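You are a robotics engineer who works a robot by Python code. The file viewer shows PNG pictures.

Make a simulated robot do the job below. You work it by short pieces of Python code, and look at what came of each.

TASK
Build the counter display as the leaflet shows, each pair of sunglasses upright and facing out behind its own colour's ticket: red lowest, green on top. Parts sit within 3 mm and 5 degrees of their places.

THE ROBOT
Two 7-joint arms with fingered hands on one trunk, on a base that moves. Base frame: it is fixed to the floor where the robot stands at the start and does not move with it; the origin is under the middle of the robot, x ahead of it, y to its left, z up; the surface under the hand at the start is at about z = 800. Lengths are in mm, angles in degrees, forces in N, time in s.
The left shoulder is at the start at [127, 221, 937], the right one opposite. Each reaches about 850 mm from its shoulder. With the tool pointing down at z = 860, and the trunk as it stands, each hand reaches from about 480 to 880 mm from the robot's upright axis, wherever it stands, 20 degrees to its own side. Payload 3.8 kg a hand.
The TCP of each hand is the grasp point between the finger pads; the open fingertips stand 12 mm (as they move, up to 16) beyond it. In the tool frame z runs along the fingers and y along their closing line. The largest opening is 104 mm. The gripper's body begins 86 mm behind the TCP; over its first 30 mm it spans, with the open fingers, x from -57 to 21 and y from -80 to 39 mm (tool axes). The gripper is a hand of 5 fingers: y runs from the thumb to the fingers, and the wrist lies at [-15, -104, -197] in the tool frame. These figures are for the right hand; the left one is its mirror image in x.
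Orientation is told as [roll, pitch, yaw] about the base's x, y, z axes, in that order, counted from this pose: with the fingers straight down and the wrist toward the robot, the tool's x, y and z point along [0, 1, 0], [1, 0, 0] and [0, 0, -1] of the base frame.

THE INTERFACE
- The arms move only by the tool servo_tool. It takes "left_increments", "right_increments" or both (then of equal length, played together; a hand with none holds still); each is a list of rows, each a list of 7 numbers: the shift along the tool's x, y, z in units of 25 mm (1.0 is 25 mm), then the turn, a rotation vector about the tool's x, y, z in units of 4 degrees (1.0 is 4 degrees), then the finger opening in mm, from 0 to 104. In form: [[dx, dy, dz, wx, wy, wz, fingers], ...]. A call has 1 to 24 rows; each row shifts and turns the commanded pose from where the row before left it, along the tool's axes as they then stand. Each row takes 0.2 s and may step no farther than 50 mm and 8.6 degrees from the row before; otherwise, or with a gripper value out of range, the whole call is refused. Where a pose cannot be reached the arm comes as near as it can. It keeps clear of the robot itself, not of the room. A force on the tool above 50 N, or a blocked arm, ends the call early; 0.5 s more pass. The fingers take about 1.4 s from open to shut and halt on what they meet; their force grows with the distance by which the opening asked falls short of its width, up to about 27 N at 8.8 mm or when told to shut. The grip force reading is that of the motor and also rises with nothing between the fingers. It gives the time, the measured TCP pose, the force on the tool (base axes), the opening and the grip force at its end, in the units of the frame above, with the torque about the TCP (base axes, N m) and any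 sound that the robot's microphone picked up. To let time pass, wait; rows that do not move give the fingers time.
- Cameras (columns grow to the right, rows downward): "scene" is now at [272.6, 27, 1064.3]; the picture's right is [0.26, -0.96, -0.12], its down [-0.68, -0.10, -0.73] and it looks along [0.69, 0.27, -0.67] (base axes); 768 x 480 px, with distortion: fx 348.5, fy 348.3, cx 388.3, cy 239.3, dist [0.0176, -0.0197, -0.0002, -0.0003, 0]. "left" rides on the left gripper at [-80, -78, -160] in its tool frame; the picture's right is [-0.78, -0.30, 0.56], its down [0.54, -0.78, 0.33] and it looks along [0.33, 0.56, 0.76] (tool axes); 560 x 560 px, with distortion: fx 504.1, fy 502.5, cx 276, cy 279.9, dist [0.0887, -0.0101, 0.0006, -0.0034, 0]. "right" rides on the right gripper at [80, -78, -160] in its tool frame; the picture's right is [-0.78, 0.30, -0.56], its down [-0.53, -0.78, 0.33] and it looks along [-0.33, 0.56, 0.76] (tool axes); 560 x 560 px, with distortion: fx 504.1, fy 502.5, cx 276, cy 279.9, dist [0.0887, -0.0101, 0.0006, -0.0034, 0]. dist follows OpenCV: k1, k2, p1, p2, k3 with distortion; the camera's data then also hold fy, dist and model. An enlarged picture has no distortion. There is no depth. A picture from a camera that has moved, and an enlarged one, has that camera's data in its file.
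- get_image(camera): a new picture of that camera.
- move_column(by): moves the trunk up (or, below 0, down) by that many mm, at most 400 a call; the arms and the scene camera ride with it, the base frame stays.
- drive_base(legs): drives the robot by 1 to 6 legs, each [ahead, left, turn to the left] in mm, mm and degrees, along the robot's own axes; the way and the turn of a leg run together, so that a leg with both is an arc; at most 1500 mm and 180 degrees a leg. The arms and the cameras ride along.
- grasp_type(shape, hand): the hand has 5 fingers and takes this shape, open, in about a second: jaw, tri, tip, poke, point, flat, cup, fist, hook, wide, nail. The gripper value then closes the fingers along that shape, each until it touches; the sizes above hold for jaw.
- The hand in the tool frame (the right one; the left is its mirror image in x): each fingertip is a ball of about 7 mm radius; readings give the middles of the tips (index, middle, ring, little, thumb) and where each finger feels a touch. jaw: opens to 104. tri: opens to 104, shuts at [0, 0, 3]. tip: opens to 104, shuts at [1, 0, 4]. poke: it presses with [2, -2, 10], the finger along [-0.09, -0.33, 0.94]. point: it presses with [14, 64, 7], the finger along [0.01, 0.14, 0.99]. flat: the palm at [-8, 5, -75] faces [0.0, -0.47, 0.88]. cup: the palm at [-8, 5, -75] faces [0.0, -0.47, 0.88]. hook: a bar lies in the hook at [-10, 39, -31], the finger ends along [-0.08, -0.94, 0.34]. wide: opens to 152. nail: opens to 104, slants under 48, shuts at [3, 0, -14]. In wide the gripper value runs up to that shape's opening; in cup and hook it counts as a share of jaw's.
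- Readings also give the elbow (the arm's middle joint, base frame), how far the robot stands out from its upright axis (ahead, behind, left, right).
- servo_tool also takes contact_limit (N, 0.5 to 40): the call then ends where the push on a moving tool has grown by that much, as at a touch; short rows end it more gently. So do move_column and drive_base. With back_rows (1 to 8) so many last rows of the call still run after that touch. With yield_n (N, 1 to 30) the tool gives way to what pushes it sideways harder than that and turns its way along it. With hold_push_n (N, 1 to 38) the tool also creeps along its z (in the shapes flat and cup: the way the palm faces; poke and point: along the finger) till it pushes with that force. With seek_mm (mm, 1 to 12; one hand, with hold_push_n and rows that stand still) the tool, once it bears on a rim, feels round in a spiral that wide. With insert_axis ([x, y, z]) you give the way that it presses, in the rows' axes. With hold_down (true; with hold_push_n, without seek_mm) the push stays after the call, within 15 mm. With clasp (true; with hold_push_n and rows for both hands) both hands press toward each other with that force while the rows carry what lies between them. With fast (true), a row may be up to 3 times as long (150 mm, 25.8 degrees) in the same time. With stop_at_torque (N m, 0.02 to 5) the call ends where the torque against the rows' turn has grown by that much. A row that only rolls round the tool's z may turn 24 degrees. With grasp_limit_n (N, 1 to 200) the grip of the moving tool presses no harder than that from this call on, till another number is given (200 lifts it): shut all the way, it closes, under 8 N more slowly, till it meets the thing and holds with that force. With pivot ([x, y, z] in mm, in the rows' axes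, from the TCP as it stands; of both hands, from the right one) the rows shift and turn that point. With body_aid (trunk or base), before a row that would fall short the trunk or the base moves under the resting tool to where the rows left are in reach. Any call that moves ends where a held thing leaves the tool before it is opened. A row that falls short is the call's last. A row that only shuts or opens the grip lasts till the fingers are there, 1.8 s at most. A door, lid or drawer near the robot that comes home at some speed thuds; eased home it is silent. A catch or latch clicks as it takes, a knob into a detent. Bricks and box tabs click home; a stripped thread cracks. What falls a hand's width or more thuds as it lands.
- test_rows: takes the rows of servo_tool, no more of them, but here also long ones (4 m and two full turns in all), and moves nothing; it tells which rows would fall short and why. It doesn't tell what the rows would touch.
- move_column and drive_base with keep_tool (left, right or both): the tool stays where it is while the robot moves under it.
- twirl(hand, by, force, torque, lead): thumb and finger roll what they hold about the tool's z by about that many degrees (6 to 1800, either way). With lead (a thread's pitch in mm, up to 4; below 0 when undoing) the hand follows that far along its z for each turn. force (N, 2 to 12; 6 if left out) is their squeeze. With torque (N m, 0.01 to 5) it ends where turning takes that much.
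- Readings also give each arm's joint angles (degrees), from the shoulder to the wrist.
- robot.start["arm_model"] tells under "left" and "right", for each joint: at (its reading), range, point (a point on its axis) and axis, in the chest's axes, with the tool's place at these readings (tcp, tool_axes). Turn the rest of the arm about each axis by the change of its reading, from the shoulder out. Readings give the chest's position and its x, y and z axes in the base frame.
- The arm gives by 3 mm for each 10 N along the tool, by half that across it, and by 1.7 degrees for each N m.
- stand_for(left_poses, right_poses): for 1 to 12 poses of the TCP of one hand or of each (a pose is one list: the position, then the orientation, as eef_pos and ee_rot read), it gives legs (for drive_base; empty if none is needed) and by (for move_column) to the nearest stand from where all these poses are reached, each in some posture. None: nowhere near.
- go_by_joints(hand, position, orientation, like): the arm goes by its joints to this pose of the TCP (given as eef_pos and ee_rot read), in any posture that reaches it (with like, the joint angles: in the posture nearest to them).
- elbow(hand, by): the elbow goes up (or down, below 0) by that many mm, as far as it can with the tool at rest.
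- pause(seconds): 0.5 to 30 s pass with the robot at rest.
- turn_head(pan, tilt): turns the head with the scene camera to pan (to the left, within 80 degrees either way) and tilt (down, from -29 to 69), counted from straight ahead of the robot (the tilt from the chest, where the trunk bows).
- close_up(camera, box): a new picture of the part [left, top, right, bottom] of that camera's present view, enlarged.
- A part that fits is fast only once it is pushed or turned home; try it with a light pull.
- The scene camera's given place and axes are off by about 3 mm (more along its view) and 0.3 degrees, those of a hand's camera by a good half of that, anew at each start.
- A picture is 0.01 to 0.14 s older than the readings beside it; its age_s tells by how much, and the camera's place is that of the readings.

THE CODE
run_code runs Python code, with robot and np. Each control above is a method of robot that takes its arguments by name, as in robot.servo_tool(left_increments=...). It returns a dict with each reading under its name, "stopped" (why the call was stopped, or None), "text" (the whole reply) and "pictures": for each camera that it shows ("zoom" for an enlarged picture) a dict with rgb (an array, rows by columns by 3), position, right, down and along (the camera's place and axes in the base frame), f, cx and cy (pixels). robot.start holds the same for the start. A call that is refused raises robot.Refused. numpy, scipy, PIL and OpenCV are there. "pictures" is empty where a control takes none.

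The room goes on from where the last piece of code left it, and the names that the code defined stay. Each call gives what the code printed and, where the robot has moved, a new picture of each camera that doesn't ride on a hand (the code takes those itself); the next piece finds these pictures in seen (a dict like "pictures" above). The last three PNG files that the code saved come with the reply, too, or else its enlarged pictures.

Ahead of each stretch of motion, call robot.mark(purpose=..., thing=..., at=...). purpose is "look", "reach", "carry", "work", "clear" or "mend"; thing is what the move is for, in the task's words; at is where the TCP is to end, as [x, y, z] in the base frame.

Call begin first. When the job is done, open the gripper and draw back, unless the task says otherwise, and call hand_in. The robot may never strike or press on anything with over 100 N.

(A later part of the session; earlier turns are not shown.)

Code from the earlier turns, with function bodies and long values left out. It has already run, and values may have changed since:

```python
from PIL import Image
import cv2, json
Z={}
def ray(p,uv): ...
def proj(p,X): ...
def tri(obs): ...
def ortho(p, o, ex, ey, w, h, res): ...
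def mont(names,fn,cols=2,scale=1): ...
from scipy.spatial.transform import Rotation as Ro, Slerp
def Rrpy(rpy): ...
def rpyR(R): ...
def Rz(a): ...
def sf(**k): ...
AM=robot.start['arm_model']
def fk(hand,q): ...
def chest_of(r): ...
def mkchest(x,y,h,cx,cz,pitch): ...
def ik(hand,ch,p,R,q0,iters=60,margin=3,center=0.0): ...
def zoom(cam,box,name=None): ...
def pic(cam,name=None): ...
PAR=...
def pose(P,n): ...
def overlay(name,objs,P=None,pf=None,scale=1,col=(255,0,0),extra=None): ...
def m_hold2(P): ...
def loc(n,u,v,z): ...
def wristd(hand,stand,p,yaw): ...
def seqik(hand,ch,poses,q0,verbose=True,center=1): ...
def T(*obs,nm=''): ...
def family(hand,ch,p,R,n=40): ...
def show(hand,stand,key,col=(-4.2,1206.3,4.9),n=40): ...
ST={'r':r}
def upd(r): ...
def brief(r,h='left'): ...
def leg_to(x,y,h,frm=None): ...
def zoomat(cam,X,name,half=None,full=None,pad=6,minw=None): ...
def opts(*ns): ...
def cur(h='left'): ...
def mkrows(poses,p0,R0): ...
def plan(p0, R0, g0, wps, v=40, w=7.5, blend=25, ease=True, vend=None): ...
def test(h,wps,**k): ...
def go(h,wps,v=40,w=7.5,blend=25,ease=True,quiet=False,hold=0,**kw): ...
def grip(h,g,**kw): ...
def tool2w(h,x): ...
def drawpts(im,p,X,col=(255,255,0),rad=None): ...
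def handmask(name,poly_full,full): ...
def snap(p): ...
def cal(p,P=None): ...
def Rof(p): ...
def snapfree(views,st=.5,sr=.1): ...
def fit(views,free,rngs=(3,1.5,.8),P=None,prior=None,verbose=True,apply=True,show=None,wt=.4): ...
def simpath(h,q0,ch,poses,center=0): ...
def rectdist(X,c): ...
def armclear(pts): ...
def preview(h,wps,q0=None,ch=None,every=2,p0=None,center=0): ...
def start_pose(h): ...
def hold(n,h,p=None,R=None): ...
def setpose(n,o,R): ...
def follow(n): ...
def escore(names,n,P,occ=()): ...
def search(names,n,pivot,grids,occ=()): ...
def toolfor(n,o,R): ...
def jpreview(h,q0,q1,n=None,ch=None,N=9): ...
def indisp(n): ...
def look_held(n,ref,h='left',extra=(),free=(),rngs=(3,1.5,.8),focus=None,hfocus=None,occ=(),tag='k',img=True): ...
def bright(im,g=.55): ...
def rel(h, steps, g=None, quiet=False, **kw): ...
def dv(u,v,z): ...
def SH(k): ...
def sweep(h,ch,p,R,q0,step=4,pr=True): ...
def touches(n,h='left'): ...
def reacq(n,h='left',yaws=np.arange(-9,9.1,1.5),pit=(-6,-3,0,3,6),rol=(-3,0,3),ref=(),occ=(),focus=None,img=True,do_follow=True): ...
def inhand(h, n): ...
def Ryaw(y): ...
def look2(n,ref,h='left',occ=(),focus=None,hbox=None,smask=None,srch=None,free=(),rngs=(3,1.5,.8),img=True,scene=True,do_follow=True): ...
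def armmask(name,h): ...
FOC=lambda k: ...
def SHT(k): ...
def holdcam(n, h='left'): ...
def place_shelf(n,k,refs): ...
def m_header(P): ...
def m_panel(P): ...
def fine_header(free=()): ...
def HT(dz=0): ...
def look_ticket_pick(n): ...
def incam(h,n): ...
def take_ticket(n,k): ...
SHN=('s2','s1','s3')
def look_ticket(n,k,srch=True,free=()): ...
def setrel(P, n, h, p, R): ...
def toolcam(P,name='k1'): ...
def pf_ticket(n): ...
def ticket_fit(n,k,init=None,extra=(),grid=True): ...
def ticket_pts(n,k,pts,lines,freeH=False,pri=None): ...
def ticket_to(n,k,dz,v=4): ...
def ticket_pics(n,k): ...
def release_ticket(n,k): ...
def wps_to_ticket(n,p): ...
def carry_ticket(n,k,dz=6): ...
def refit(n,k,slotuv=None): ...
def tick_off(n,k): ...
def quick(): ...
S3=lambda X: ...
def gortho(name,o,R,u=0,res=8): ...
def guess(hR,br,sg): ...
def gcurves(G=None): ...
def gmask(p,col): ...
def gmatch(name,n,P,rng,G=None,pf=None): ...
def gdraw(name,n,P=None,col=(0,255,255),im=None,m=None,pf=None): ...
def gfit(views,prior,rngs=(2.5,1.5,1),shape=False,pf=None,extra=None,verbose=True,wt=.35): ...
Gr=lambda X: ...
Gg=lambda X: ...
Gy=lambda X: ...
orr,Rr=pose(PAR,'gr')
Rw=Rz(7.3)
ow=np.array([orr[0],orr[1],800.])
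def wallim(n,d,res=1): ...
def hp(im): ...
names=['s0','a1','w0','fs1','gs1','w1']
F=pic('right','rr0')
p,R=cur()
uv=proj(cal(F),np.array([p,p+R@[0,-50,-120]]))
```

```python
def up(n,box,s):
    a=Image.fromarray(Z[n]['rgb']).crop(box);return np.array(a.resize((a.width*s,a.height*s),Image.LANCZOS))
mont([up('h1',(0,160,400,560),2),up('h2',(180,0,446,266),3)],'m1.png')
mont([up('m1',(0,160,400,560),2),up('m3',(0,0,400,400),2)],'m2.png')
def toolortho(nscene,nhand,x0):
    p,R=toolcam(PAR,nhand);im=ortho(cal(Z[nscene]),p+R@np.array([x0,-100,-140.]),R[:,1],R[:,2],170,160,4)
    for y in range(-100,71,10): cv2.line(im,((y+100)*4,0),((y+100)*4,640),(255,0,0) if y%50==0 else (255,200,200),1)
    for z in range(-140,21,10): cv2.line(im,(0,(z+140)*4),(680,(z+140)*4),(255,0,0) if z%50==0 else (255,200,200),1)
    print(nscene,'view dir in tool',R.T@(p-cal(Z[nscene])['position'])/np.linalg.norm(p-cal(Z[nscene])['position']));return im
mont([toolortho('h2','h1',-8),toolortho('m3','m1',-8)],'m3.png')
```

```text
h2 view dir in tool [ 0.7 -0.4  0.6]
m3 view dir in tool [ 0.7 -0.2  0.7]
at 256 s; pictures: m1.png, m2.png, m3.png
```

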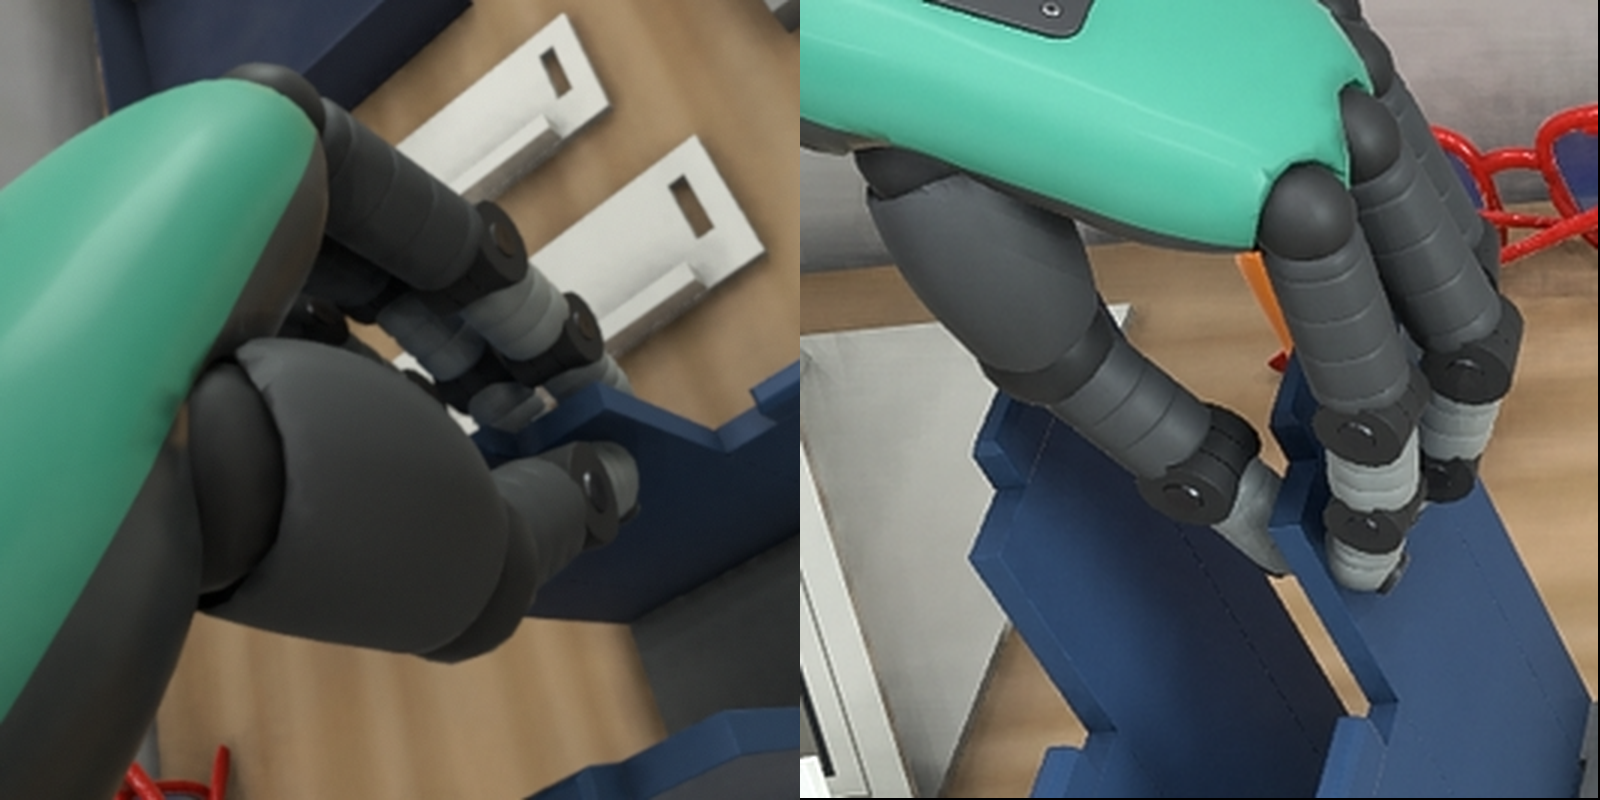

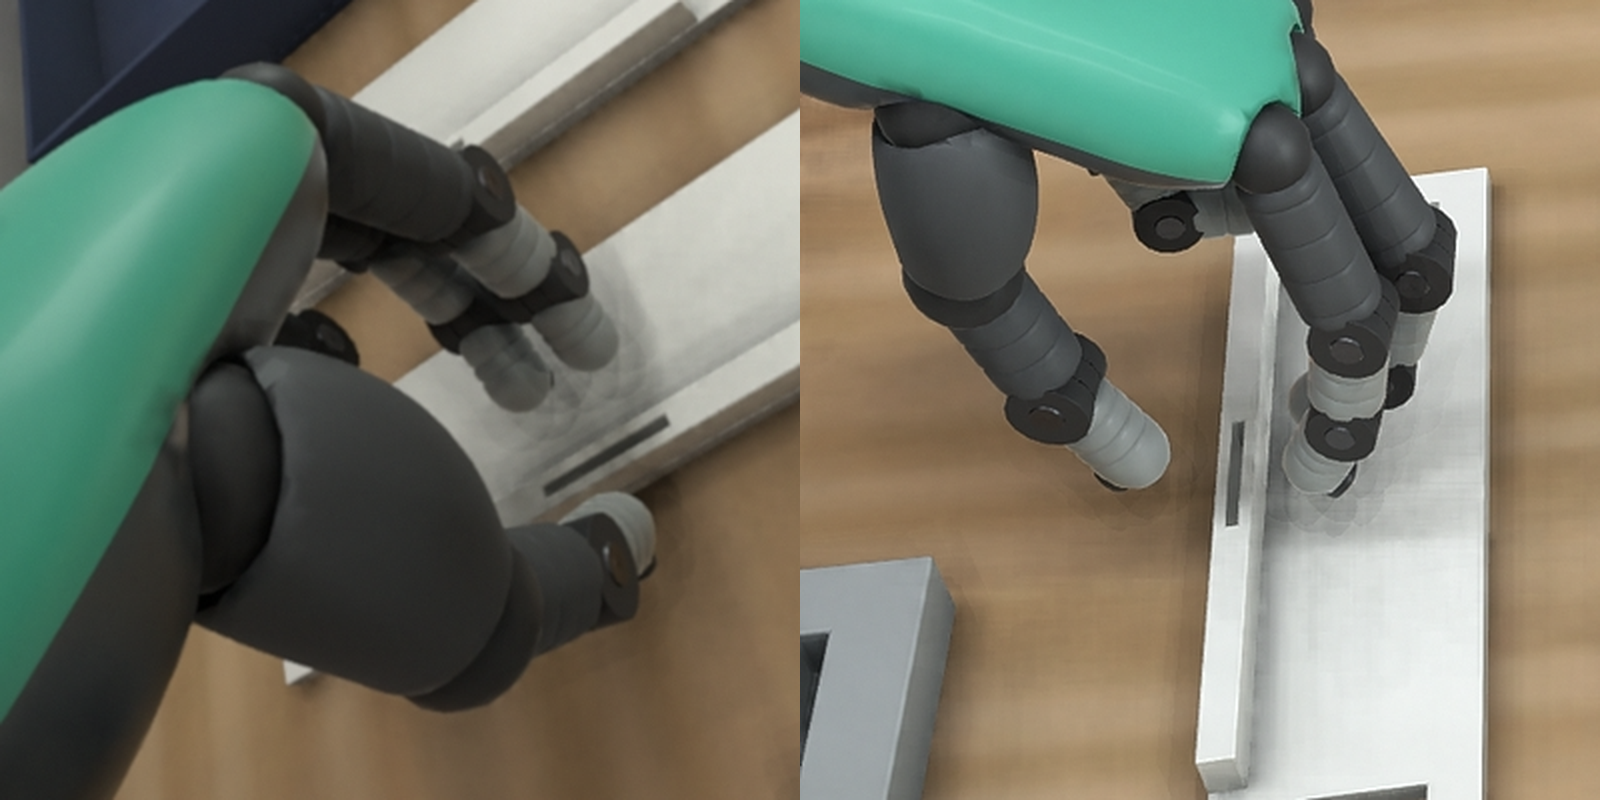

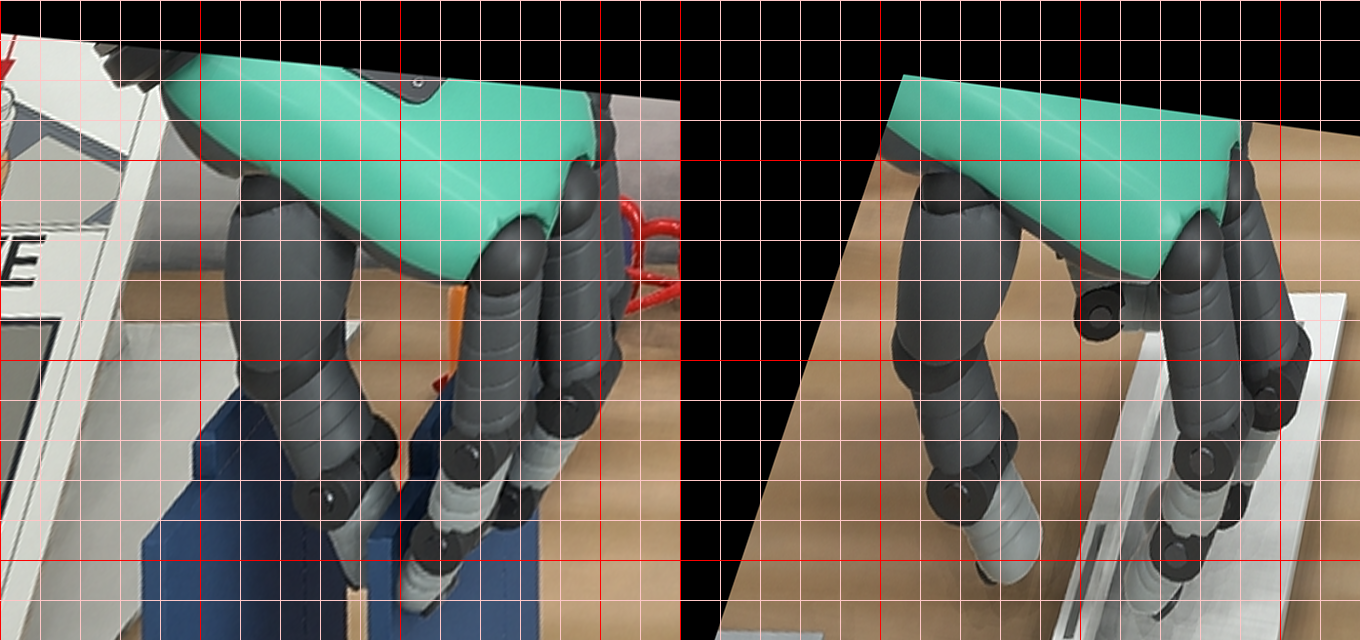

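```python
for hn,sn,pairs,mid in[('h1','h2',[((251.5,279),(366,144)),((291,320.5),(369.3,175)),((297.5,405),(308.7,163.7))],(400.7,124)),('m1','m3',[((244.5,250.5),(273,174.5)),((284,291),(270,218.5)),((306.5,441),(123.5,207.5))],(306.5,142.5))]:
    p,R=toolcam(PAR,hn)
    for a,b in pairs:
        X,e=tri([(cal(Z[hn]),a),(cal(Z[sn]),b)]);print(hn,np.round(R.T@(X-p),1),e)
    for x0 in(0,2):
        q=cal(Z[sn]);d=ray(q,mid)[0];t=(x0-R[:,0]@(q['position']-p))/(R[:,0]@d);print('  middle PIP',np.round(R.T@(q['position']+d*t-p),1))
p,R=toolcam(PAR,'k1');F=Z['k1']
for uv,x0 in[((252,300),-17),((295,343),-16),((297,405),-9)]:
    q=cal(F);d=ray(q,uv)[0];t=(x0-R[:,0]@(q['position']-p))/(R[:,0]@d);print('now',np.round(R.T@(q['position']+d*t-p),1))
S=pic('scene');zoomat('scene',[p+R@[0,20,-60],p+R@[0,0,10]],'k7',full=S,minw=110);mont([up('k1',(0,160,400,560),2),'k7'],'m1.png')
```

```text
h1 [-15.9  21.5 -32.6] [array([-0.1, -0. ]), array([-0. ,  0.1])]
h1 [-13.7  13.4  -8.5] [array([0.2, 0. ]), array([ 0. , -0.1])]
h1 [ -7.7 -19.1 -15.3] [array([-0.6, -0.1]), array([-0.1,  0.3])]
  middle PIP [  0.   36.9 -31.6]
  middle PIP [  2.  36. -30.]
m1 [-17.8  32.8 -33.7] [array([0.3, 0. ]), array([ 0.1, -0.3])]
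m1 [-15.6  26.   -8.7] [array([0.4, 0.1]), array([ 0.1, -0.4])]
m1 [ -6.8 -31.  -15.6] [array([-0., -0.]), array([-0.,  0.])]
  middle PIP [ -0.   45.4 -32.6]
  middle PIP [  2.   45.  -30.9]
now [-17.    9.2 -39.3]
now [-16.   -0.5 -17.7]
now [ -9.  -20.2 -17.9]
at 256 s; pictures: m1.png
```

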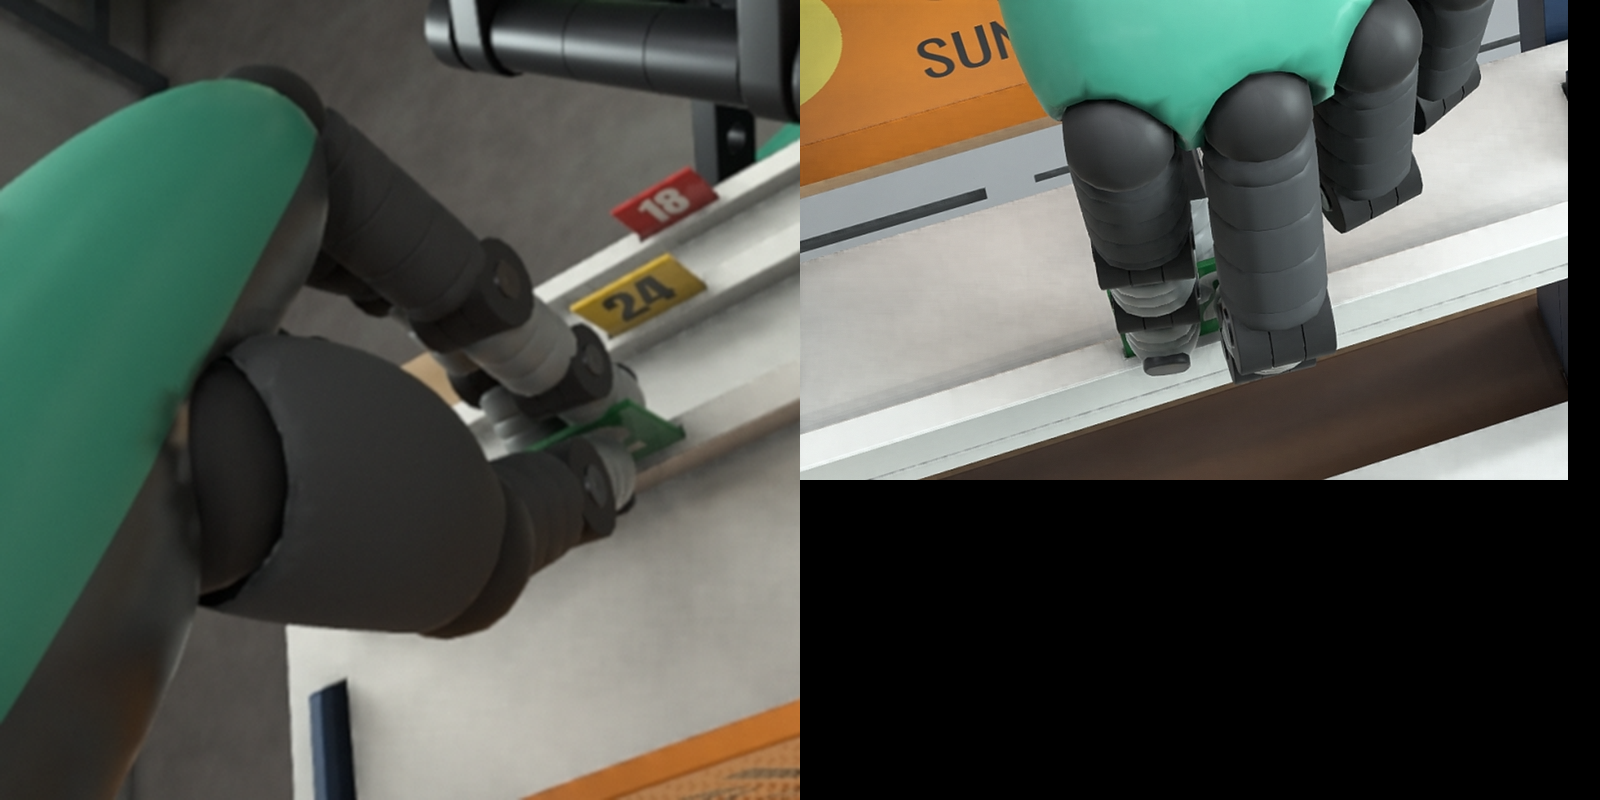

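```python
def gtarget(k,pitch=-2.0):
    os_,Rs=pose(PAR,SHN[k]);Rg_=Rs@Ro.from_euler('y',pitch,degrees=True).as_matrix()
    return os_+Rs@np.array([14.7,0,1.0])-np.r_[(Rg_@[0,0,24.])[:2]-(Rs@[0,0,24.])[:2],0],Rg_
def gtool(o,R,vg=25,lam=6.5,zg=45.3):
    Rt=R@Rrpy((0,-lam,180));return o+R@np.array([0,vg,zg])-Rt@np.array([-1,-1.,3.3]),Rt
KP={}
for n,k in(('gr',0),('gy',1),('gg',2)):
    lam=8 if n=='gr' else 6
    KP[n]=gtool(*pose(PAR,n),lam=lam);KP[n+'P']=gtool(*gtarget(k),lam=lam)
for k,(p,R) in KP.items(): print(k,p,rpyR(R))
def best(ch,p,R,n=25):
    out=[]
    for q,pts in family('left',ch,p,R,n):
        if q[1]<110: out.append((min(armclear(pts)),q,pts))
    out.sort(key=lambda a:-a[0]);return out
for st in[(131,20,-37),(118,191,-30),(118,191,-45),(110,260,-37),(100,330,-45),(110,260,-55)]:
    ch=mkchest(*st,-8,1212,4.7);print(st)
    for k,(p,R) in KP.items():
        b=best(ch,p,R);last=[]
        for c,q,pts in b:
            if c>70 and all(np.abs(q-l).max()>70 for l in last): print('   ',k,np.round(q),np.round(pts[3]),c);last.append(q)
```

```text
gr [928.2 489.3 846.4] [-0.1 -6.2  7.3]
grP [389.9  18.5 899.3] [  -0.    -6.  -172.6]
gy [469.4 292.9 847. ] [-0.7 -3.1 96.9]
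gyP [445.   25.8 948.3] [  -0.2   -4.  -172.6]
gg [649.7 664.8 846.8] [  -0.3   -4.5 -172.6]
ggP [500.4  32.5 995.8] [  -0.2   -4.  -172.6]
(131, 20, -37)
    grP [ 119.   66. -142.  133.  -54.   57.   84.] [ 551.  306. 1243.] 195.0
    grP [ 66.  75. -86. 133. 112. -72. -87.] [ 529.  340. 1161.] 107.0
    gyP [ 130.   72. -142.  129.  -49.   70.   82.] [ 534.  333. 1253.] 192.0
    gyP [ 73.  78. -81. 129. 120. -82. -90.] [ 525.  350. 1180.] 121.0
    ggP [ 138.   72. -142.  120.  -43.   82.   77.] [ 528.  338. 1265.] 201.0
    ggP [ 80.  78. -78. 120. 127. -92. -93.] [ 527.  348. 1192.] 132.0
(118, 191, -30)
    gr [ 99.  26. 142.  50.  95.  21. 116.] [ 549.  366. 1203.] 139.0
    gr [ 99.  27. 142.  50. -85. -21. -64.] [ 549.  367. 1203.] 139.0
    gr [  99.   61. -142.   50.  -86.   17. -137.] [ 518.  499. 1197.] 133.0
    gr [  91.   64. -125.   50.   83.  -22.   43.] [ 510.  511. 1182.] 119.0
    grP [ 117.   13. -138.   98.  -10.   52.   65.] [ 517.  269. 1300.] 225.0
    grP [ 82.  30. -95.  98. 120. -71. -84.] [ 541.  342. 1146.] 93.0
    gy [ 111.   43. -142.  127.  -87.   87.   24.] [ 542.  416. 1252.] 113.0
    gyP [ 123.   16. -139.   95.  -10.   61.   64.] [ 514.  291. 1326.] 236.0
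    gyP [ 86.  33. -91.  94. 123. -80. -86.] [ 546.  353. 1169.] 111.0
    gg [ 82.  50. 142.  24.  31. 103. -30.] [ 517.  487. 1149.] 89.0
    gg [  80.   48.  134.   24. -139. -104.  149.] [ 517.  484. 1144.] 85.0
    gg [  68.   68. -101.   22.  111. -109.  167.] [ 490.  531. 1143.] 80.0
    gg [ 63.  69. -87.  24. -78. 110. -12.] [ 486.  536. 1141.] 77.0
    ggP [ 109.   30. -114.   86.  -34.   80.   79.] [ 543.  342. 1264.] 188.0
    ggP [ 90.  33. -87.  86. 127. -90. -90.] [ 548.  354. 1189.] 128.0
(118, 191, -45)
    gr [105.  42. 135.  63. 114.  26.  94.] [ 590.  328. 1225.] 162.0
    gr [ 82.  29. 113.  63. -46. -43. -66.] [ 579.  275. 1145.] 131.0
    gr [ 65.  91. -97.  63.  71. -21.  50.] [ 517.  518. 1194.] 130.0
    gr [ -56.   88.   27.   63. -110.   23. -132.] [ 514.  521. 1187.] 125.0
    gr [-23.  75.  15.  63.  58. -33.  37.] [ 492.  531. 1135.] 73.0
    grP [ 119.   36. -141.  112.  -24.   45.   76.] [ 573.  270. 1290.] 209.0
    grP [ 76.  52. -90. 112. 116. -67. -78.] [ 583.  336. 1144.] 105.0
    gy [ 107.   72. -142.  137.  -99.   96.   29.] [ 567.  439. 1209.] 90.0
    gyP [ 125.   43. -139.  109.  -27.   57.   78.] [ 574.  311. 1303.] 208.0
    gyP [ 80.  56. -85. 109. 121. -77. -80.] [ 585.  353. 1165.] 115.0
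    gg [-61.  94.  -8.  36. 145. -96. 161.] [ 522.  512. 1189.] 127.0
    gg [-61.  94.  -8.  36. -34.  96. -19.] [ 523.  511. 1190.] 127.0
    gg [161.  90. 142.  36. -46.  99. -16.] [ 513.  521. 1184.] 121.0
    gg [  61.   90. -118.   36.  -47.   99.  -16.] [ 513.  522. 1183.] 121.0
    gg [  80.   63.  137.   36. -143.  -97.  140.] [ 561.  443. 1160.] 106.0
    gg [ 71.  59. 127.  36.  55. 101. -43.] [ 561.  433. 1140.] 90.0
    ggP [ 120.   52. -125.  102.  -35.   74.   83.] [ 581.  346. 1277.] 190.0
    ggP [ 84.  57. -81. 102. 125. -87. -84.] [ 587.  360. 1180.] 125.0
(110, 260, -37)
    gr [104.  26. 142.  60. -75. -17. -73.] [ 559.  381. 1225.] 156.0
    gr [104.  26. 142.  60. 105.  17. 106.] [ 559.  381. 1225.] 155.0
    gr [  96.   71. -128.   60.   66.  -26.   63.] [ 524.  560. 1193.] 130.0
    gr [  59.   73.  -74.   60. -125.   35. -127.] [ 508.  577. 1150.] 92.0
    grP [ 115.   10. -139.   89.   -5.   54.   66.] [ 512.  276. 1291.] 214.0
    grP [ 82.  27. -94.  89. 122. -71. -84.] [ 545.  341. 1148.] 94.0
    gy [ 113.   37. -142.  122.  -78.   83.   26.] [ 556.  401. 1262.] 123.0
    gyP [ 121.   14. -141.   85.   -6.   63.   66.] [ 513.  297. 1317.] 225.0
    gyP [ 87.  30. -91.  86. 125. -79. -85.] [ 552.  353. 1171.] 112.0
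    gg [103.  48. 142.  51.  18.  89. -27.] [ 552.  492. 1212.] 145.0
    gg [-61. 103.   8.  51. -43.  95.  -2.] [ 500.  597. 1212.] 145.0
    gg [ 101.   83. -139.   51.  -58.  100.    2.] [ 485.  615. 1192.] 126.0
    gg [  89.   39.  124.   51. -134.  -96.  142.] [ 557.  454. 1172.] 114.0
    ggP [ 106.   28. -111.   77.  -35.   81.   82.] [ 550.  347. 1250.] 175.0
    ggP [ 90.  30. -88.  77. 127. -89. -89.] [ 554.  355. 1190.] 128.0
(100, 330, -45)
    gr [107.  28. 142.  66. -68. -13. -80.] [ 563.  399. 1239.] 164.0
    gr [100.  22. 132.  66. 115.  21. 112.] [ 556.  369. 1214.] 147.0
    gr [ 107.   75. -142.   66.   59.  -29.   77.] [ 543.  592. 1206.] 141.0
    gr [  23.   72.  -28.   66. -138.   44. -124.] [ 512.  618. 1120.] 71.0
    grP [ 113.   10. -141.   78.   -1.   57.   66.] [ 501.  286. 1278.] 204.0
    grP [ 83.  25. -93.  78. 125. -71. -85.] [ 539.  342. 1149.] 93.0
    gy [ 113.   35. -142.  115.  -71.   81.   27.] [ 559.  397. 1265.] 125.0
    gyP [ 118.   14. -142.   75.   -3.   65.   67.] [ 508.  306. 1301.] 214.0
    gyP [ 87.  28. -90.  75. 126. -80. -86.] [ 548.  353. 1172.] 112.0
    gg [120.  55. 142.  64.   6.  82. -19.] [ 560.  534. 1253.] 171.0
    gg [-18. 101. -34.  64. -41.  90.   6.] [ 510.  642. 1236.] 163.0
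    gg [  81.   95. -113.   64.  119.  -99. -167.] [ 484.  673. 1198.] 134.0
    gg [  91.   36.  121.   63. -129.  -94.  140.] [ 570.  446. 1178.] 121.0
    gg [ 120.   99. -142.   64.  -70.  104.   15.] [ 473.  682. 1175.] 112.0
    ggP [ 104.   27. -110.   67.  -35.   82.   82.] [ 546.  348. 1242.] 169.0
    ggP [ 91.  29. -87.  67. 127. -89. -90.] [ 550.  354. 1191.] 128.0
(110, 260, -55)
    gr [144.  66. 139.  71. 159.   6.  10.] [ 581.  450. 1273.] 181.0
    gr [ 153.   70.  138.   71. -159.    6.  -39.] [ 575.  471. 1269.] 179.0
    gr [-11. 106. -48.  71.  51.  -9. 102.] [ 564.  497. 1259.] 174.0
    gr [  10.  102.  -61.   71. -122.   14.  -94.] [ 554.  519. 1245.] 167.0
    gr [ 93.  36. 122.  71. 130.  37. 103.] [ 593.  289. 1189.] 144.0
    gr [  81.  101. -113.   71.   58.  -24.   66.] [ 530.  554. 1205.] 140.0
    gr [ 83.  31. 115.  71. -43. -43. -68.] [ 583.  273. 1148.] 127.0
    gr [-61.  72.  44.  71.  53. -33.  54.] [ 510.  569. 1160.] 102.0
    gr [ -48.   67.   41.   71. -131.   37. -133.] [ 500.  571. 1133.] 75.0
    grP [ 119.   39. -142.  107.  -21.   45.   77.] [ 579.  273. 1285.] 197.0
    grP [ 76.  54. -89. 107. 118. -65. -77.] [ 595.  333. 1147.] 106.0
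    gy [ 109.   71. -142.  135.  -92.   93.   34.] [ 596.  424. 1213.] 102.0
    gyP [ 126.   45. -142.  105.  -24.   56.   79.] [ 583.  311. 1302.] 200.0
    gyP [ 80.  58. -84. 105. 121. -75. -78.] [ 599.  352. 1166.] 116.0
    gg [  8. 101. -88.  54. 159. -86. 163.] [ 548.  529. 1237.] 162.0
    gg [  9. 101. -89.  54. -22.  86. -16.] [ 547.  530. 1237.] 162.0
    gg [155.  77. 111.  55.  -8.  85. -23.] [ 563.  505. 1236.] 161.0
    gg [  90.   64.  128.   54. -141.  -90.  137.] [ 593.  429. 1183.] 126.0
    gg [ 75.  58. 125.  54.  56.  96. -49.] [ 592.  412. 1149.] 102.0
    ggP [ 121.   55. -128.   98.  -34.   72.   85.] [ 595.  348. 1275.] 183.0
    ggP [ 83.  60. -79.  98. 125. -85. -82.] [ 601.  361. 1180.] 125.0
at 256 s; pictures: none, as the robot has not moved
```

```python
RY=lambda yaw,pit=-5:Rrpy((0,pit,yaw))
def seq(ch,q0,legs,verbose=False,center=0):
    q=np.array(q0,float);out=[]
    for nm,wps in legs:
        P,R,_,_=fk('left',q);ps=plan(ch[1]@P+ch[0],ch[1]@R,0,[(a,b,0) for a,b in wps],ease=False);o=simpath('left',q,ch,ps,center);q=o[-1][0]
        lo,hi=np.array(AM['left']['range']).T;mg=np.min([np.minimum(a[0]-lo,hi-a[0]) for a in o],0)
        print('  ',nm,'err %.0f'%max(a[1] for a in o),'clr',min(min(armclear(a[2])) for a in o),'minmargin q%d %.0f'%(mg.argmin()+1,mg.min()),np.round(q),'elb',np.round(o[-1][2][3]))
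        if verbose:
            for a,b in zip(ps[::2],o[::2]): print('        ',np.round(a[0]),np.round(b[0]),'e%.0f'%b[1],np.round(b[2][3]),armclear(b[2]))
    return q
V=lambda *a:np.array(a,float)
up_=lambda k,z:(np.r_[KP[k][0][:2],z],KP[k][1])
p,R=cur();qnow=ST['r']['left_joint angles']
retreat=[(p+dv(-8,0,50),R),(V(500,40,1100),RY(-150))]
q1=seq(chest_of(ST['r']),qnow,[('retreat',retreat)])
LEGS=[('to red',[(V(640,330,1100),RY(-75)),(V(880,470,980),KP['gr'][1]),up_('gr',900),KP['gr']]),
('red carry',[up_('gr',920),(V(880,440,1000),KP['gr'][1]),(V(620,250,1085),RY(-80)),(V(400,60,1050),KP['grP'][1]),up_('grP',960),KP['grP']]),
('to yellow',[up_('grP',990),(V(420,160,1000),RY(-215)),up_('gy',930),KP['gy']]),
('yellow carry',[up_('gy',930),(V(430,170,1040),RY(-215)),up_('gyP',1030),KP['gyP']]),
('to green',[up_('gyP',1090),(V(600,300,1110),KP['gg'][1]),(V(630,600,1020),KP['gg'][1]),up_('gg',930),KP['gg']]),
('green carry',[up_('gg',930),(V(630,560,1000),KP['gg'][1]),(V(600,300,1100),KP['gg'][1]),up_('ggP',1100),KP['ggP']])]
for st in[(118,191,-45),(110,260,-37),(110,260,-48),(100,330,-45),(100,330,-55)]:
    print(st);seq(mkchest(*st,-8,1212,4.7),q1,LEGS)
```

```text
retreat err 0 clr 154.0 minmargin q4 20 [108.  88. -89. 124. 139. -89. -73.] elb [ 493.  387. 1220.]
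(118, 191, -45)
   to red err 0 clr 126.0 minmargin q2 17 [  84.   91. -115.   63.   71.  -21.   49.] elb [ 517.  519. 1193.]
   red carry err 0 clr 127.0 minmargin q4 13 [  89.   51. -104.  112.  124.  -61.  -82.] elb [ 589.  326. 1180.]
   to yellow err 5 clr 63.0 minmargin q4 1 [  77.   78. -110.  137.   76. -105. -153.] elb [ 552.  465. 1172.]
   yellow carry err 6 clr 77.0 minmargin q4 1 [  97.   55. -105.  109.  129.  -70.  -85.] elb [ 589.  346. 1209.]
   to green err 57 clr 88.0 minmargin q6 1 [ 117.  105. -141.   57.  103. -102. -171.] elb [ 466.  560. 1165.]
   green carry err 26 clr 68.0 minmargin q6 1 [  57.   49.  -47.  102.  111. -101.  -76.] elb [ 568.  346. 1100.]
(110, 260, -37)
   to red err 0 clr 113.0 minmargin q4 21 [  80.   73. -104.   60.   61.  -30.   58.] elb [ 516.  570. 1173.]
   red carry err 0 clr 101.0 minmargin q4 22 [ 84.  27. -97.  89. 124. -69. -85.] elb [ 546.  340. 1155.]
   to yellow err 0 clr 55.0 minmargin q6 1 [  83.   52. -109.  122.   86. -106. -152.] elb [ 552.  471. 1158.]
   yellow carry err 0 clr 73.0 minmargin q6 1 [ 91.  30. -97.  86. 129. -76. -88.] elb [ 553.  351. 1189.]
   to green err 41 clr 122.0 minmargin q3 1 [ 115.   89. -146.   58.  116. -100. -171.] elb [ 468.  632. 1194.]
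   green carry err 28 clr 120.0 minmargin q1 1 [ -65.  146.   59.   89.  151.  -70. -101.] elb [ 550.  383. 1284.]
(110, 260, -48)
   to red err 0 clr 123.0 minmargin q4 20 [  84.   91. -113.   68.   58.  -27.   64.] elb [ 526.  565. 1193.]
   red carry err 0 clr 119.0 minmargin q4 15 [  86.   43. -100.  100.  125.  -63.  -82.] elb [ 581.  331. 1169.]
   to yellow err 0 clr 69.0 minmargin q6 3 [  83.   67. -112.  130.   85. -103. -148.] elb [ 577.  458. 1169.]
   yellow carry err 0 clr 84.0 minmargin q6 3 [ 92.  47. -99.  98. 129. -72. -84.] elb [ 586.  349. 1196.]
   to green err 11 clr 64.0 minmargin q6 1 [ 130.  115. -133.   60.   87. -114. -171.] elb [ 450.  622. 1133.]
   green carry err 1 clr 72.0 minmargin q6 1 [ 66.  43. -54.  90. 110. -99. -78.] elb [ 570.  350. 1113.]
(100, 330, -45)
   to red err 0 clr 122.0 minmargin q4 21 [  81.   79. -106.   66.   54.  -34.   70.] elb [ 533.  607. 1181.]
   red carry err 0 clr 95.0 minmargin q4 22 [ 83.  25. -94.  78. 125. -71. -85.] elb [ 539.  341. 1151.]
   to yellow err 0 clr 57.0 minmargin q6 1 [  82.   50. -105.  115.   90. -106. -149.] elb [ 567.  468. 1154.]
   yellow carry err 0 clr 75.0 minmargin q6 1 [ 89.  28. -94.  75. 128. -78. -87.] elb [ 548.  352. 1180.]
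   to green err 40 clr 133.0 minmargin q3 1 [  40.   95.  -77.   64.  125.  -96. -169.] elb [ 491.  666. 1210.]
   green carry err 33 clr 155.0 minmargin q1 1 [ -65.  146.   57.   82.  153.  -69. -101.] elb [ 553.  391. 1283.]
(100, 330, -55)
   to red err 0 clr 121.0 minmargin q4 18 [  86.   95. -115.   72.   52.  -31.   74.] elb [ 539.  599. 1196.]
   red carry err 0 clr 111.0 minmargin q4 16 [ 85.  41. -97.  90. 126. -65. -82.] elb [ 572.  334. 1164.]
   to yellow err 0 clr 72.0 minmargin q6 4 [  82.   64. -108.  123.   90. -103. -146.] elb [ 588.  455. 1166.]
   yellow carry err 0 clr 87.0 minmargin q6 3 [ 91.  45. -96.  88. 129. -73. -84.] elb [ 581.  351. 1190.]
   to green err 0 clr 140.0 minmargin q6 1 [  82.  109. -119.   66.  121.  -97. -171.] elb [ 491.  653. 1210.]
   green carry err 0 clr 111.0 minmargin q6 1 [ 81.  46. -74.  80. 121. -90. -83.] elb [ 580.  359. 1165.]
at 256 s; pictures: none, as the robot has not moved
```

```python
def gtool(o,R,vg=25,lam=6.5,zg=45.3,rev=True):
    Rt=R@Rrpy((0,-lam,180 if rev else 0));return o+R@np.array([0,vg,zg])-Rt@np.array([-1,-1.,3.3]),Rt
KP['gg']=gtool(*pose(PAR,'gg'),vg=-25,lam=3,rev=False);KP['ggP']=gtool(*gtarget(2),vg=-25,lam=3,rev=False);print(KP['gg'][0],rpyR(KP['gg'][1]))
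LEGS[4]=('to green',[up_('gyP',1090),(V(560,250,1110),RY(-90)),(V(660,560,1040),KP['gg'][1]),up_('gg',930),KP['gg']])
LEGS[5]=('green carry',[up_('gg',930),(V(670,560,1040),KP['gg'][1]),(V(600,300,1110),KP['gg'][1]),up_('ggP',1100),KP['ggP']])
for st,cz in[((100,330,-55),1212),((100,330,-55),1250),((105,290,-55),1250),((110,260,-48),1250),((100,330,-45),1250)]:
    print(st,cz);seq(mkchest(*st,-8,cz,4.7),q1,LEGS)
```

```text
[657.3 617.4 846.5] [ 0.3 -4.5  7.4]
(100, 330, -55) 1212
   to red err 0 clr 121.0 minmargin q4 18 [  86.   95. -115.   72.   52.  -31.   74.] elb [ 539.  599. 1196.]
   red carry err 0 clr 111.0 minmargin q4 16 [ 85.  41. -97.  90. 126. -65. -82.] elb [ 572.  334. 1164.]
   to yellow err 0 clr 72.0 minmargin q6 4 [  82.   64. -108.  123.   90. -103. -146.] elb [ 588.  455. 1166.]
   yellow carry err 0 clr 87.0 minmargin q6 3 [ 91.  45. -96.  88. 129. -73. -84.] elb [ 581.  351. 1190.]
   to green err 53 clr 43.0 minmargin q2 1 [  24.  128. -103.  123.  -28.  -34.  170.] elb [ 467.  621. 1357.]
   green carry err 107 clr 58.0 minmargin q1 1 [-65. 146.  65. 107.  71. -94. 132.] elb [ 555.  311. 1287.]
(100, 330, -55) 1250
   to red err 0 clr 160.0 minmargin q4 16 [  86.   89. -123.   67.   50.  -25.   83.] elb [ 552.  578. 1226.]
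   red carry err 0 clr 140.0 minmargin q4 15 [  83.   39. -100.   87.  127.  -62.  -87.] elb [ 568.  327. 1191.]
   to yellow err 0 clr 91.0 minmargin q6 10 [  82.   60. -114.  119.   88.  -96. -147.] elb [ 588.  437. 1198.]
   yellow carry err 0 clr 105.0 minmargin q6 9 [  89.   43. -100.   85.  129.  -70.  -88.] elb [ 578.  345. 1219.]
   to green err 61 clr 78.0 minmargin q2 1 [  24.  120. -105.  119.  -28.  -38.  171.] elb [ 490.  623. 1361.]
   green carry err 52 clr 83.0 minmargin q1 1 [-65. 146.  60. 108.  69. -87. 135.] elb [ 556.  311. 1322.]
(105, 290, -55) 1250
   to red err 0 clr 156.0 minmargin q2 11 [  91.   93. -129.   66.   52.  -22.   78.] elb [ 546.  555. 1228.]
   red carry err 0 clr 153.0 minmargin q4 13 [  85.   46. -104.   97.  126.  -58.  -85.] elb [ 585.  319. 1201.]
   to yellow err 0 clr 96.0 minmargin q6 10 [  83.   67. -118.  125.   84.  -95. -146.] elb [ 592.  431. 1205.]
   yellow carry err 0 clr 108.0 minmargin q6 9 [  91.   51. -103.   96.  129.  -67.  -87.] elb [ 593.  341. 1228.]
   to green err 96 clr 74.0 minmargin q2 1 [  38.  124. -118.  114.  -36.  -33.  171.] elb [ 463.  612. 1356.]
   green carry err 88 clr 82.0 minmargin q1 1 [-65. 146.  59. 112.  70. -93. 139.] elb [ 562.  271. 1322.]
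(110, 260, -48) 1250
   to red err 0 clr 162.0 minmargin q4 18 [  82.   86. -120.   63.   56.  -21.   73.] elb [ 540.  545. 1222.]
   red carry err 0 clr 148.0 minmargin q4 14 [  84.   41. -103.   97.  125.  -60.  -86.] elb [ 578.  323. 1196.]
   to yellow err 0 clr 89.0 minmargin q6 9 [  83.   63. -118.  125.   82.  -97. -148.] elb [ 580.  439. 1201.]
   yellow carry err 0 clr 103.0 minmargin q6 8 [  91.   45. -102.   96.  128.  -68.  -88.] elb [ 585.  343. 1224.]
   to green err 41 clr 72.0 minmargin q2 1 [  31.  120. -107.  112.  -37.  -31.  171.] elb [ 452.  609. 1353.]
   green carry err 61 clr 81.0 minmargin q1 1 [-65. 146.  61. 117.  68. -90. 137.] elb [ 565.  297. 1323.]
(100, 330, -45) 1250
   to red err 0 clr 151.0 minmargin q4 21 [  78.   74. -110.   60.   53.  -29.   75.] elb [ 541.  588. 1206.]
   red carry err 0 clr 120.0 minmargin q4 21 [ 80.  23. -96.  75. 125. -68. -89.] elb [ 532.  336. 1175.]
   to yellow err 0 clr 75.0 minmargin q6 7 [  81.   47. -111.  111.   88. -100. -150.] elb [ 565.  454. 1186.]
   yellow carry err 0 clr 93.0 minmargin q6 6 [ 86.  27. -96.  73. 128. -76. -91.] elb [ 545.  348. 1205.]
   to green err 2 clr 19.0 minmargin q4 1 [ 106.  141. -132.  119.   20.  -39.   68.] elb [ 277.  751. 1186.]
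   green carry err 90 clr 49.0 minmargin q1 1 [-65. 146.  62. 111.  65. -77. 130.] elb [ 552.  391. 1323.]
at 256 s; pictures: none, as the robot has not moved
```

```python
def gtool(o,R,vg=25,lam=6.5,zg=45.3,rev=True,roll=0):
    Rt=R@Ro.from_euler('x',roll,degrees=True).as_matrix()@Rrpy((0,-lam,180 if rev else 0));return o+R@np.array([0,vg,zg])-Rt@np.array([-1,-1.,3.3]),Rt
qy=np.array([91,45,-96,88,129,-73,-84.])
for st,cz in[((100,330,-55),1212),((100,330,-55),1250),((92,390,-55),1230),((100,330,-62),1230),((92,390,-62),1230)]:
  for vg,roll in[(25,0),(-25,0),(25,12),(25,-12)]:
    KP['gg']=gtool(*pose(PAR,'gg'),vg=vg,lam=6,roll=roll);KP['ggP']=gtool(*gtarget(2),vg=vg,lam=6,roll=roll)
    ch=mkchest(*st,-8,cz,4.7);q0=ik('left',ch,*KP['gyP'],qy)[0]
    print(st,cz,vg,roll);seq(ch,q0,[('to green',[up_('gyP',1090),(V(600,200,1100),KP['gg'][1]),(V(640,450,960),KP['gg'][1]),up_('gg',910),KP['gg']])])
```

```text
(100, 330, -55) 1212 25 0
   to green err 0 clr 128.0 minmargin q7 3 [  95.  112. -124.   66.  113. -101. -169.] elb [ 481.  661. 1192.]
(100, 330, -55) 1212 -25 0
   to green err 0 clr 131.0 minmargin q6 6 [  93.  109. -121.   71.  116.  -99. -162.] elb [ 491.  652. 1195.]
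(100, 330, -55) 1212 25 12
   to green err 0 clr 131.0 minmargin q6 2 [  93.  108. -123.   69.  108. -101. -157.] elb [ 493.  651. 1195.]
(100, 330, -55) 1212 25 -12
   to green err 14 clr 57.0 minmargin q6 1 [ 123.  124. -123.   65.   95. -114. -171.] elb [ 440.  675. 1126.]
(100, 330, -55) 1250 25 0
   to green err 0 clr 143.0 minmargin q7 1 [ 108.  109. -139.   60.  112.  -98. -171.] elb [ 490.  651. 1208.]
(100, 330, -55) 1250 -25 0
   to green err 0 clr 168.0 minmargin q7 5 [  89.  102. -129.   65.  125.  -91. -167.] elb [ 514.  631. 1232.]
(100, 330, -55) 1250 25 12
   to green err 0 clr 168.0 minmargin q6 6 [  88.  101. -132.   63.  118.  -92. -162.] elb [ 517.  627. 1231.]
(100, 330, -55) 1250 25 -12
   to green err 21 clr 62.0 minmargin q6 1 [ 134.  127. -128.   63.   86. -114. -171.] elb [ 438.  663. 1133.]
(92, 390, -55) 1230 25 0
   to green err 0 clr 150.0 minmargin q7 9 [  88.  105. -122.   69.  121.  -94. -163.] elb [ 498.  699. 1217.]
(92, 390, -55) 1230 -25 0
   to green err 0 clr 150.0 minmargin q6 12 [  86.  101. -119.   72.  123.  -93. -157.] elb [ 511.  685. 1217.]
(92, 390, -55) 1230 25 12
   to green err 0 clr 150.0 minmargin q6 5 [  87.  101. -122.   71.  116.  -96. -152.] elb [ 512.  684. 1216.]
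(92, 390, -55) 1230 25 -12
   to green err 0 clr 114.0 minmargin q7 1 [ 114.  114. -133.   65.  113. -102. -171.] elb [ 468.  719. 1176.]
(100, 330, -62) 1230 25 0
   to green err 0 clr 106.0 minmargin q7 1 [ 110.  124. -126.   62.  100. -106. -171.] elb [ 471.  645. 1172.]
(100, 330, -62) 1230 -25 0
   to green err 0 clr 135.0 minmargin q6 7 [ 100.  119. -127.   68.  112.  -99. -165.] elb [ 491.  635. 1198.]
(100, 330, -62) 1230 25 12
   to green err 0 clr 138.0 minmargin q6 3 [  98.  117. -129.   66.  105. -100. -161.] elb [ 495.  632. 1201.]
(100, 330, -62) 1230 25 -12
   to green err 26 clr 59.0 minmargin q6 1 [ 122.  134. -118.   66.   89. -114. -171.] elb [ 437.  653. 1131.]
(92, 390, -62) 1230 25 0
   to green err 0 clr 145.0 minmargin q7 8 [  96.  117. -126.   70.  115.  -97. -164.] elb [ 490.  690. 1207.]
(92, 390, -62) 1230 -25 0
   to green err 0 clr 148.0 minmargin q6 11 [  94.  113. -125.   73.  118.  -95. -158.] elb [ 505.  677. 1210.]
(92, 390, -62) 1230 25 12
   to green err 0 clr 149.0 minmargin q6 5 [  94.  112. -127.   72.  112.  -97. -153.] elb [ 507.  676. 1211.]
(92, 390, -62) 1230 25 -12
   to green err 1 clr 61.0 minmargin q6 1 [ 125.  130. -122.   65.   93. -114. -171.] elb [ 448.  700. 1126.]
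at 256 s; pictures: none, as the robot has not moved
```

```python
KP['gg']=gtool(*pose(PAR,'gg'),vg=25,lam=6);KP['ggP']=gtool(*gtarget(2),vg=25,lam=6)
LEGS[4]=('to green',[up_('gyP',1090),(V(600,200,1100),KP['gg'][1]),(V(640,450,960),KP['gg'][1]),up_('gg',910),KP['gg']])
LEGS[5]=('green carry',[up_('gg',910),(V(640,450,960),KP['gg'][1]),(V(580,230,1110),KP['gg'][1]),up_('ggP',1110),KP['ggP']])
for st,cz in[((92,390,-55),1212),((92,390,-55),1240),((92,390,-62),1212),((92,390,-62),1240),((96,360,-58),1230)]:
    print(st,cz);seq(mkchest(*st,-8,cz,4.7),q1,LEGS)
print(sf(left_poses=[[float(x) for x in np.r_[KP[k][0],rpyR(KP[k][1])]] for k in KP]))
```

```text
(92, 390, -55) 1212
   to red err 0 clr 131.0 minmargin q4 20 [  83.   88. -110.   70.   51.  -36.   78.] elb [ 550.  628. 1191.]
   red carry err 0 clr 94.0 minmargin q4 21 [ 83.  29. -92.  72. 126. -71. -86.] elb [ 537.  341. 1151.]
   to yellow err 0 clr 63.0 minmargin q6 2 [  81.   54. -103.  112.   94. -105. -147.] elb [ 578.  463. 1155.]
   yellow carry err 0 clr 79.0 minmargin q6 2 [ 88.  32. -92.  69. 128. -79. -87.] elb [ 548.  352. 1179.]
   to green err 0 clr 132.0 minmargin q6 9 [  86.  107. -117.   71.  120.  -97. -162.] elb [ 491.  706. 1205.]
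   green carry err 0 clr 133.0 minmargin q6 9 [ 92.  33. -89.  61. 129. -88. -91.] elb [ 550.  354. 1197.]
(92, 390, -55) 1240
   to red err 0 clr 154.0 minmargin q4 19 [  81.   84. -114.   67.   50.  -32.   83.] elb [ 557.  614. 1212.]
   red carry err 0 clr 114.0 minmargin q4 20 [ 81.  28. -95.  69. 127. -69. -89.] elb [ 532.  337. 1170.]
   to yellow err 0 clr 75.0 minmargin q6 6 [  81.   52. -108.  109.   92. -101. -148.] elb [ 576.  453. 1179.]
   yellow carry err 0 clr 92.0 minmargin q6 6 [ 87.  31. -94.  68. 129. -76. -90.] elb [ 545.  349. 1198.]
   to green err 0 clr 153.0 minmargin q7 7 [  84.  103. -122.   68.  124.  -92. -165.] elb [ 505.  692. 1229.]
   green carry err 0 clr 154.0 minmargin q7 11 [ 90.  32. -92.  60. 130. -86. -93.] elb [ 549.  352. 1216.]
(92, 390, -62) 1212
   to red err 0 clr 124.0 minmargin q2 17 [  89.   99. -117.   74.   49.  -35.   79.] elb [ 551.  621. 1197.]
   red carry err 0 clr 106.0 minmargin q4 17 [ 84.  41. -95.  81. 128. -66. -84.] elb [ 561.  337. 1161.]
   to yellow err 0 clr 74.0 minmargin q6 4 [  81.   64. -105.  117.   94. -102. -145.] elb [ 592.  453. 1165.]
   yellow carry err 0 clr 88.0 minmargin q6 4 [ 89.  45. -94.  79. 129. -75. -85.] elb [ 571.  352. 1186.]
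   to green err 0 clr 129.0 minmargin q6 7 [  96.  119. -122.   72.  113. -100. -163.] elb [ 482.  697. 1191.]
   green carry err 0 clr 137.0 minmargin q6 7 [ 93.  46. -91.  72. 130. -85. -88.] elb [ 575.  358. 1200.]
(92, 390, -62) 1240
   to red err 0 clr 152.0 minmargin q2 16 [  89.   95. -124.   70.   48.  -30.   85.] elb [ 559.  606. 1220.]
   red carry err 0 clr 128.0 minmargin q4 16 [ 83.  39. -97.  79. 129. -64. -87.] elb [ 557.  331. 1182.]
   to yellow err 0 clr 86.0 minmargin q6 8 [  81.   62. -110.  114.   92.  -98. -146.] elb [ 591.  442. 1189.]
   yellow carry err 0 clr 101.0 minmargin q6 8 [ 88.  44. -97.  77. 130. -72. -88.] elb [ 569.  348. 1208.]
   to green err 0 clr 154.0 minmargin q7 7 [  96.  115. -129.   68.  117.  -95. -165.] elb [ 495.  686. 1215.]
   green carry err 0 clr 160.0 minmargin q7 10 [ 92.  46. -94.  71. 131. -82. -91.] elb [ 574.  356. 1222.]
(96, 360, -58) 1230
   to red err 0 clr 141.0 minmargin q4 17 [  87.   94. -120.   71.   50.  -30.   80.] elb [ 551.  602. 1212.]
   red carry err 0 clr 122.0 minmargin q4 16 [ 83.  39. -97.  84. 127. -64. -85.] elb [ 564.  333. 1175.]
   to yellow err 0 clr 81.0 minmargin q6 7 [  81.   62. -109.  118.   91. -100. -146.] elb [ 590.  447. 1180.]
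   yellow carry err 0 clr 95.0 minmargin q6 6 [ 89.  43. -97.  82. 129. -72. -86.] elb [ 574.  349. 1201.]
   to green err 0 clr 146.0 minmargin q7 5 [  95.  112. -127.   67.  116.  -97. -167.] elb [ 491.  673. 1209.]
   green carry err 0 clr 153.0 minmargin q7 8 [ 92.  45. -93.  75. 131. -83. -89.] elb [ 578.  358. 1216.]
legs: [[-225.0, 300.0, 0.0], [0.0, 0.0, -30.0]]
by: -100.0
at 256 s; pictures: scene
```

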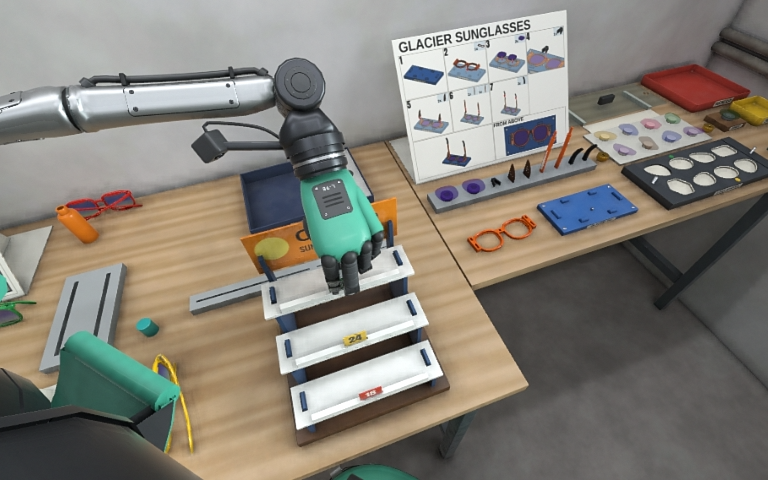

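```python
robot.mark(purpose='clear',thing='green ticket',at=[485.,45.,1078.])
r=rel('left',[dv(0,0,0),dv(0,0,0),dv(0,0,3),dv(0,0,8),dv(-1,0,11)],g=[6,11,11,11,11],quiet=True);brief(r)
p,R=cur();r=go('left',[(p+dv(-8,0,40),R,14),(V(485,45,1078),RY(-150),30)],v=35)
robot.mark(purpose='reach',thing='red sunglasses',at=[float(x) for x in KP['gr'][0]])
r=upd(robot.move_column(by=28));brief(r)
S=pic('scene');zoomat('scene',opts('s1','s2','s3'),'k4',full=S);Image.fromarray(overlay('k4',['tr','ty','tg','s1','s2','s3'],col=(255,0,255))).save('m1.png')
print(leg_to(92,385,-60))
```

```text
stop: None | pos [492.6, 8.1, 997.0] [-1.2, -2.8, -168.4] F [-0.4, -0.7, 0.2] T [0.0, 0.01, 0.02] gap 8.8 grip 0.1 
   q [97.5, 74.4, -96.9, 120.2, 128.5, -85.3, -88.3] elbow [537.3, 335.1, 1210.6] base [131.1, 20.2, -36.9] chest [122.1, 25.9, 1213.6]
   >> left joints allow a turn about the tool's z of: [120.0, -70.0]
   >> stops so far: 2
stop: None | pos [483.6, 44.2, 1074.7] [0.0, -5.0, -149.9] F [0.4, -0.2, 0.4] T [0.0, 0.02, -0.01] gap 26.1 grip 0.0 
   q [103.2, 90.9, -88.4, 128.3, 136.7, -86.3, -73.4] elbow [483.7, 397.0, 1215.1] base [131.1, 20.2, -36.9] chest [122.1, 26.0, 1213.6]
   >> left joints allow a turn about the tool's z of: [130.0, -50.0]
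   >> stops so far: 2
   off [-1.4 -0.8 -3.3]
stop: None | pos [485.0, 44.3, 1103.2] [0.1, -4.6, -150.0] F [-0.1, -0.4, 0.4] T [0.01, 0.02, 0.0] gap 26.4 grip 0.1 
   q [102.7, 89.7, -89.2, 127.1, 136.3, -86.3, -73.6] elbow [481.5, 393.4, 1244.5] base [131.1, 20.2, -36.9] chest [118.9, 29.9, 1239.4]
   >> stops so far: 2
[-300.9762991528233, 214.14801690326595, -23.1]
at 261 s; pictures: scene, m1.png
```

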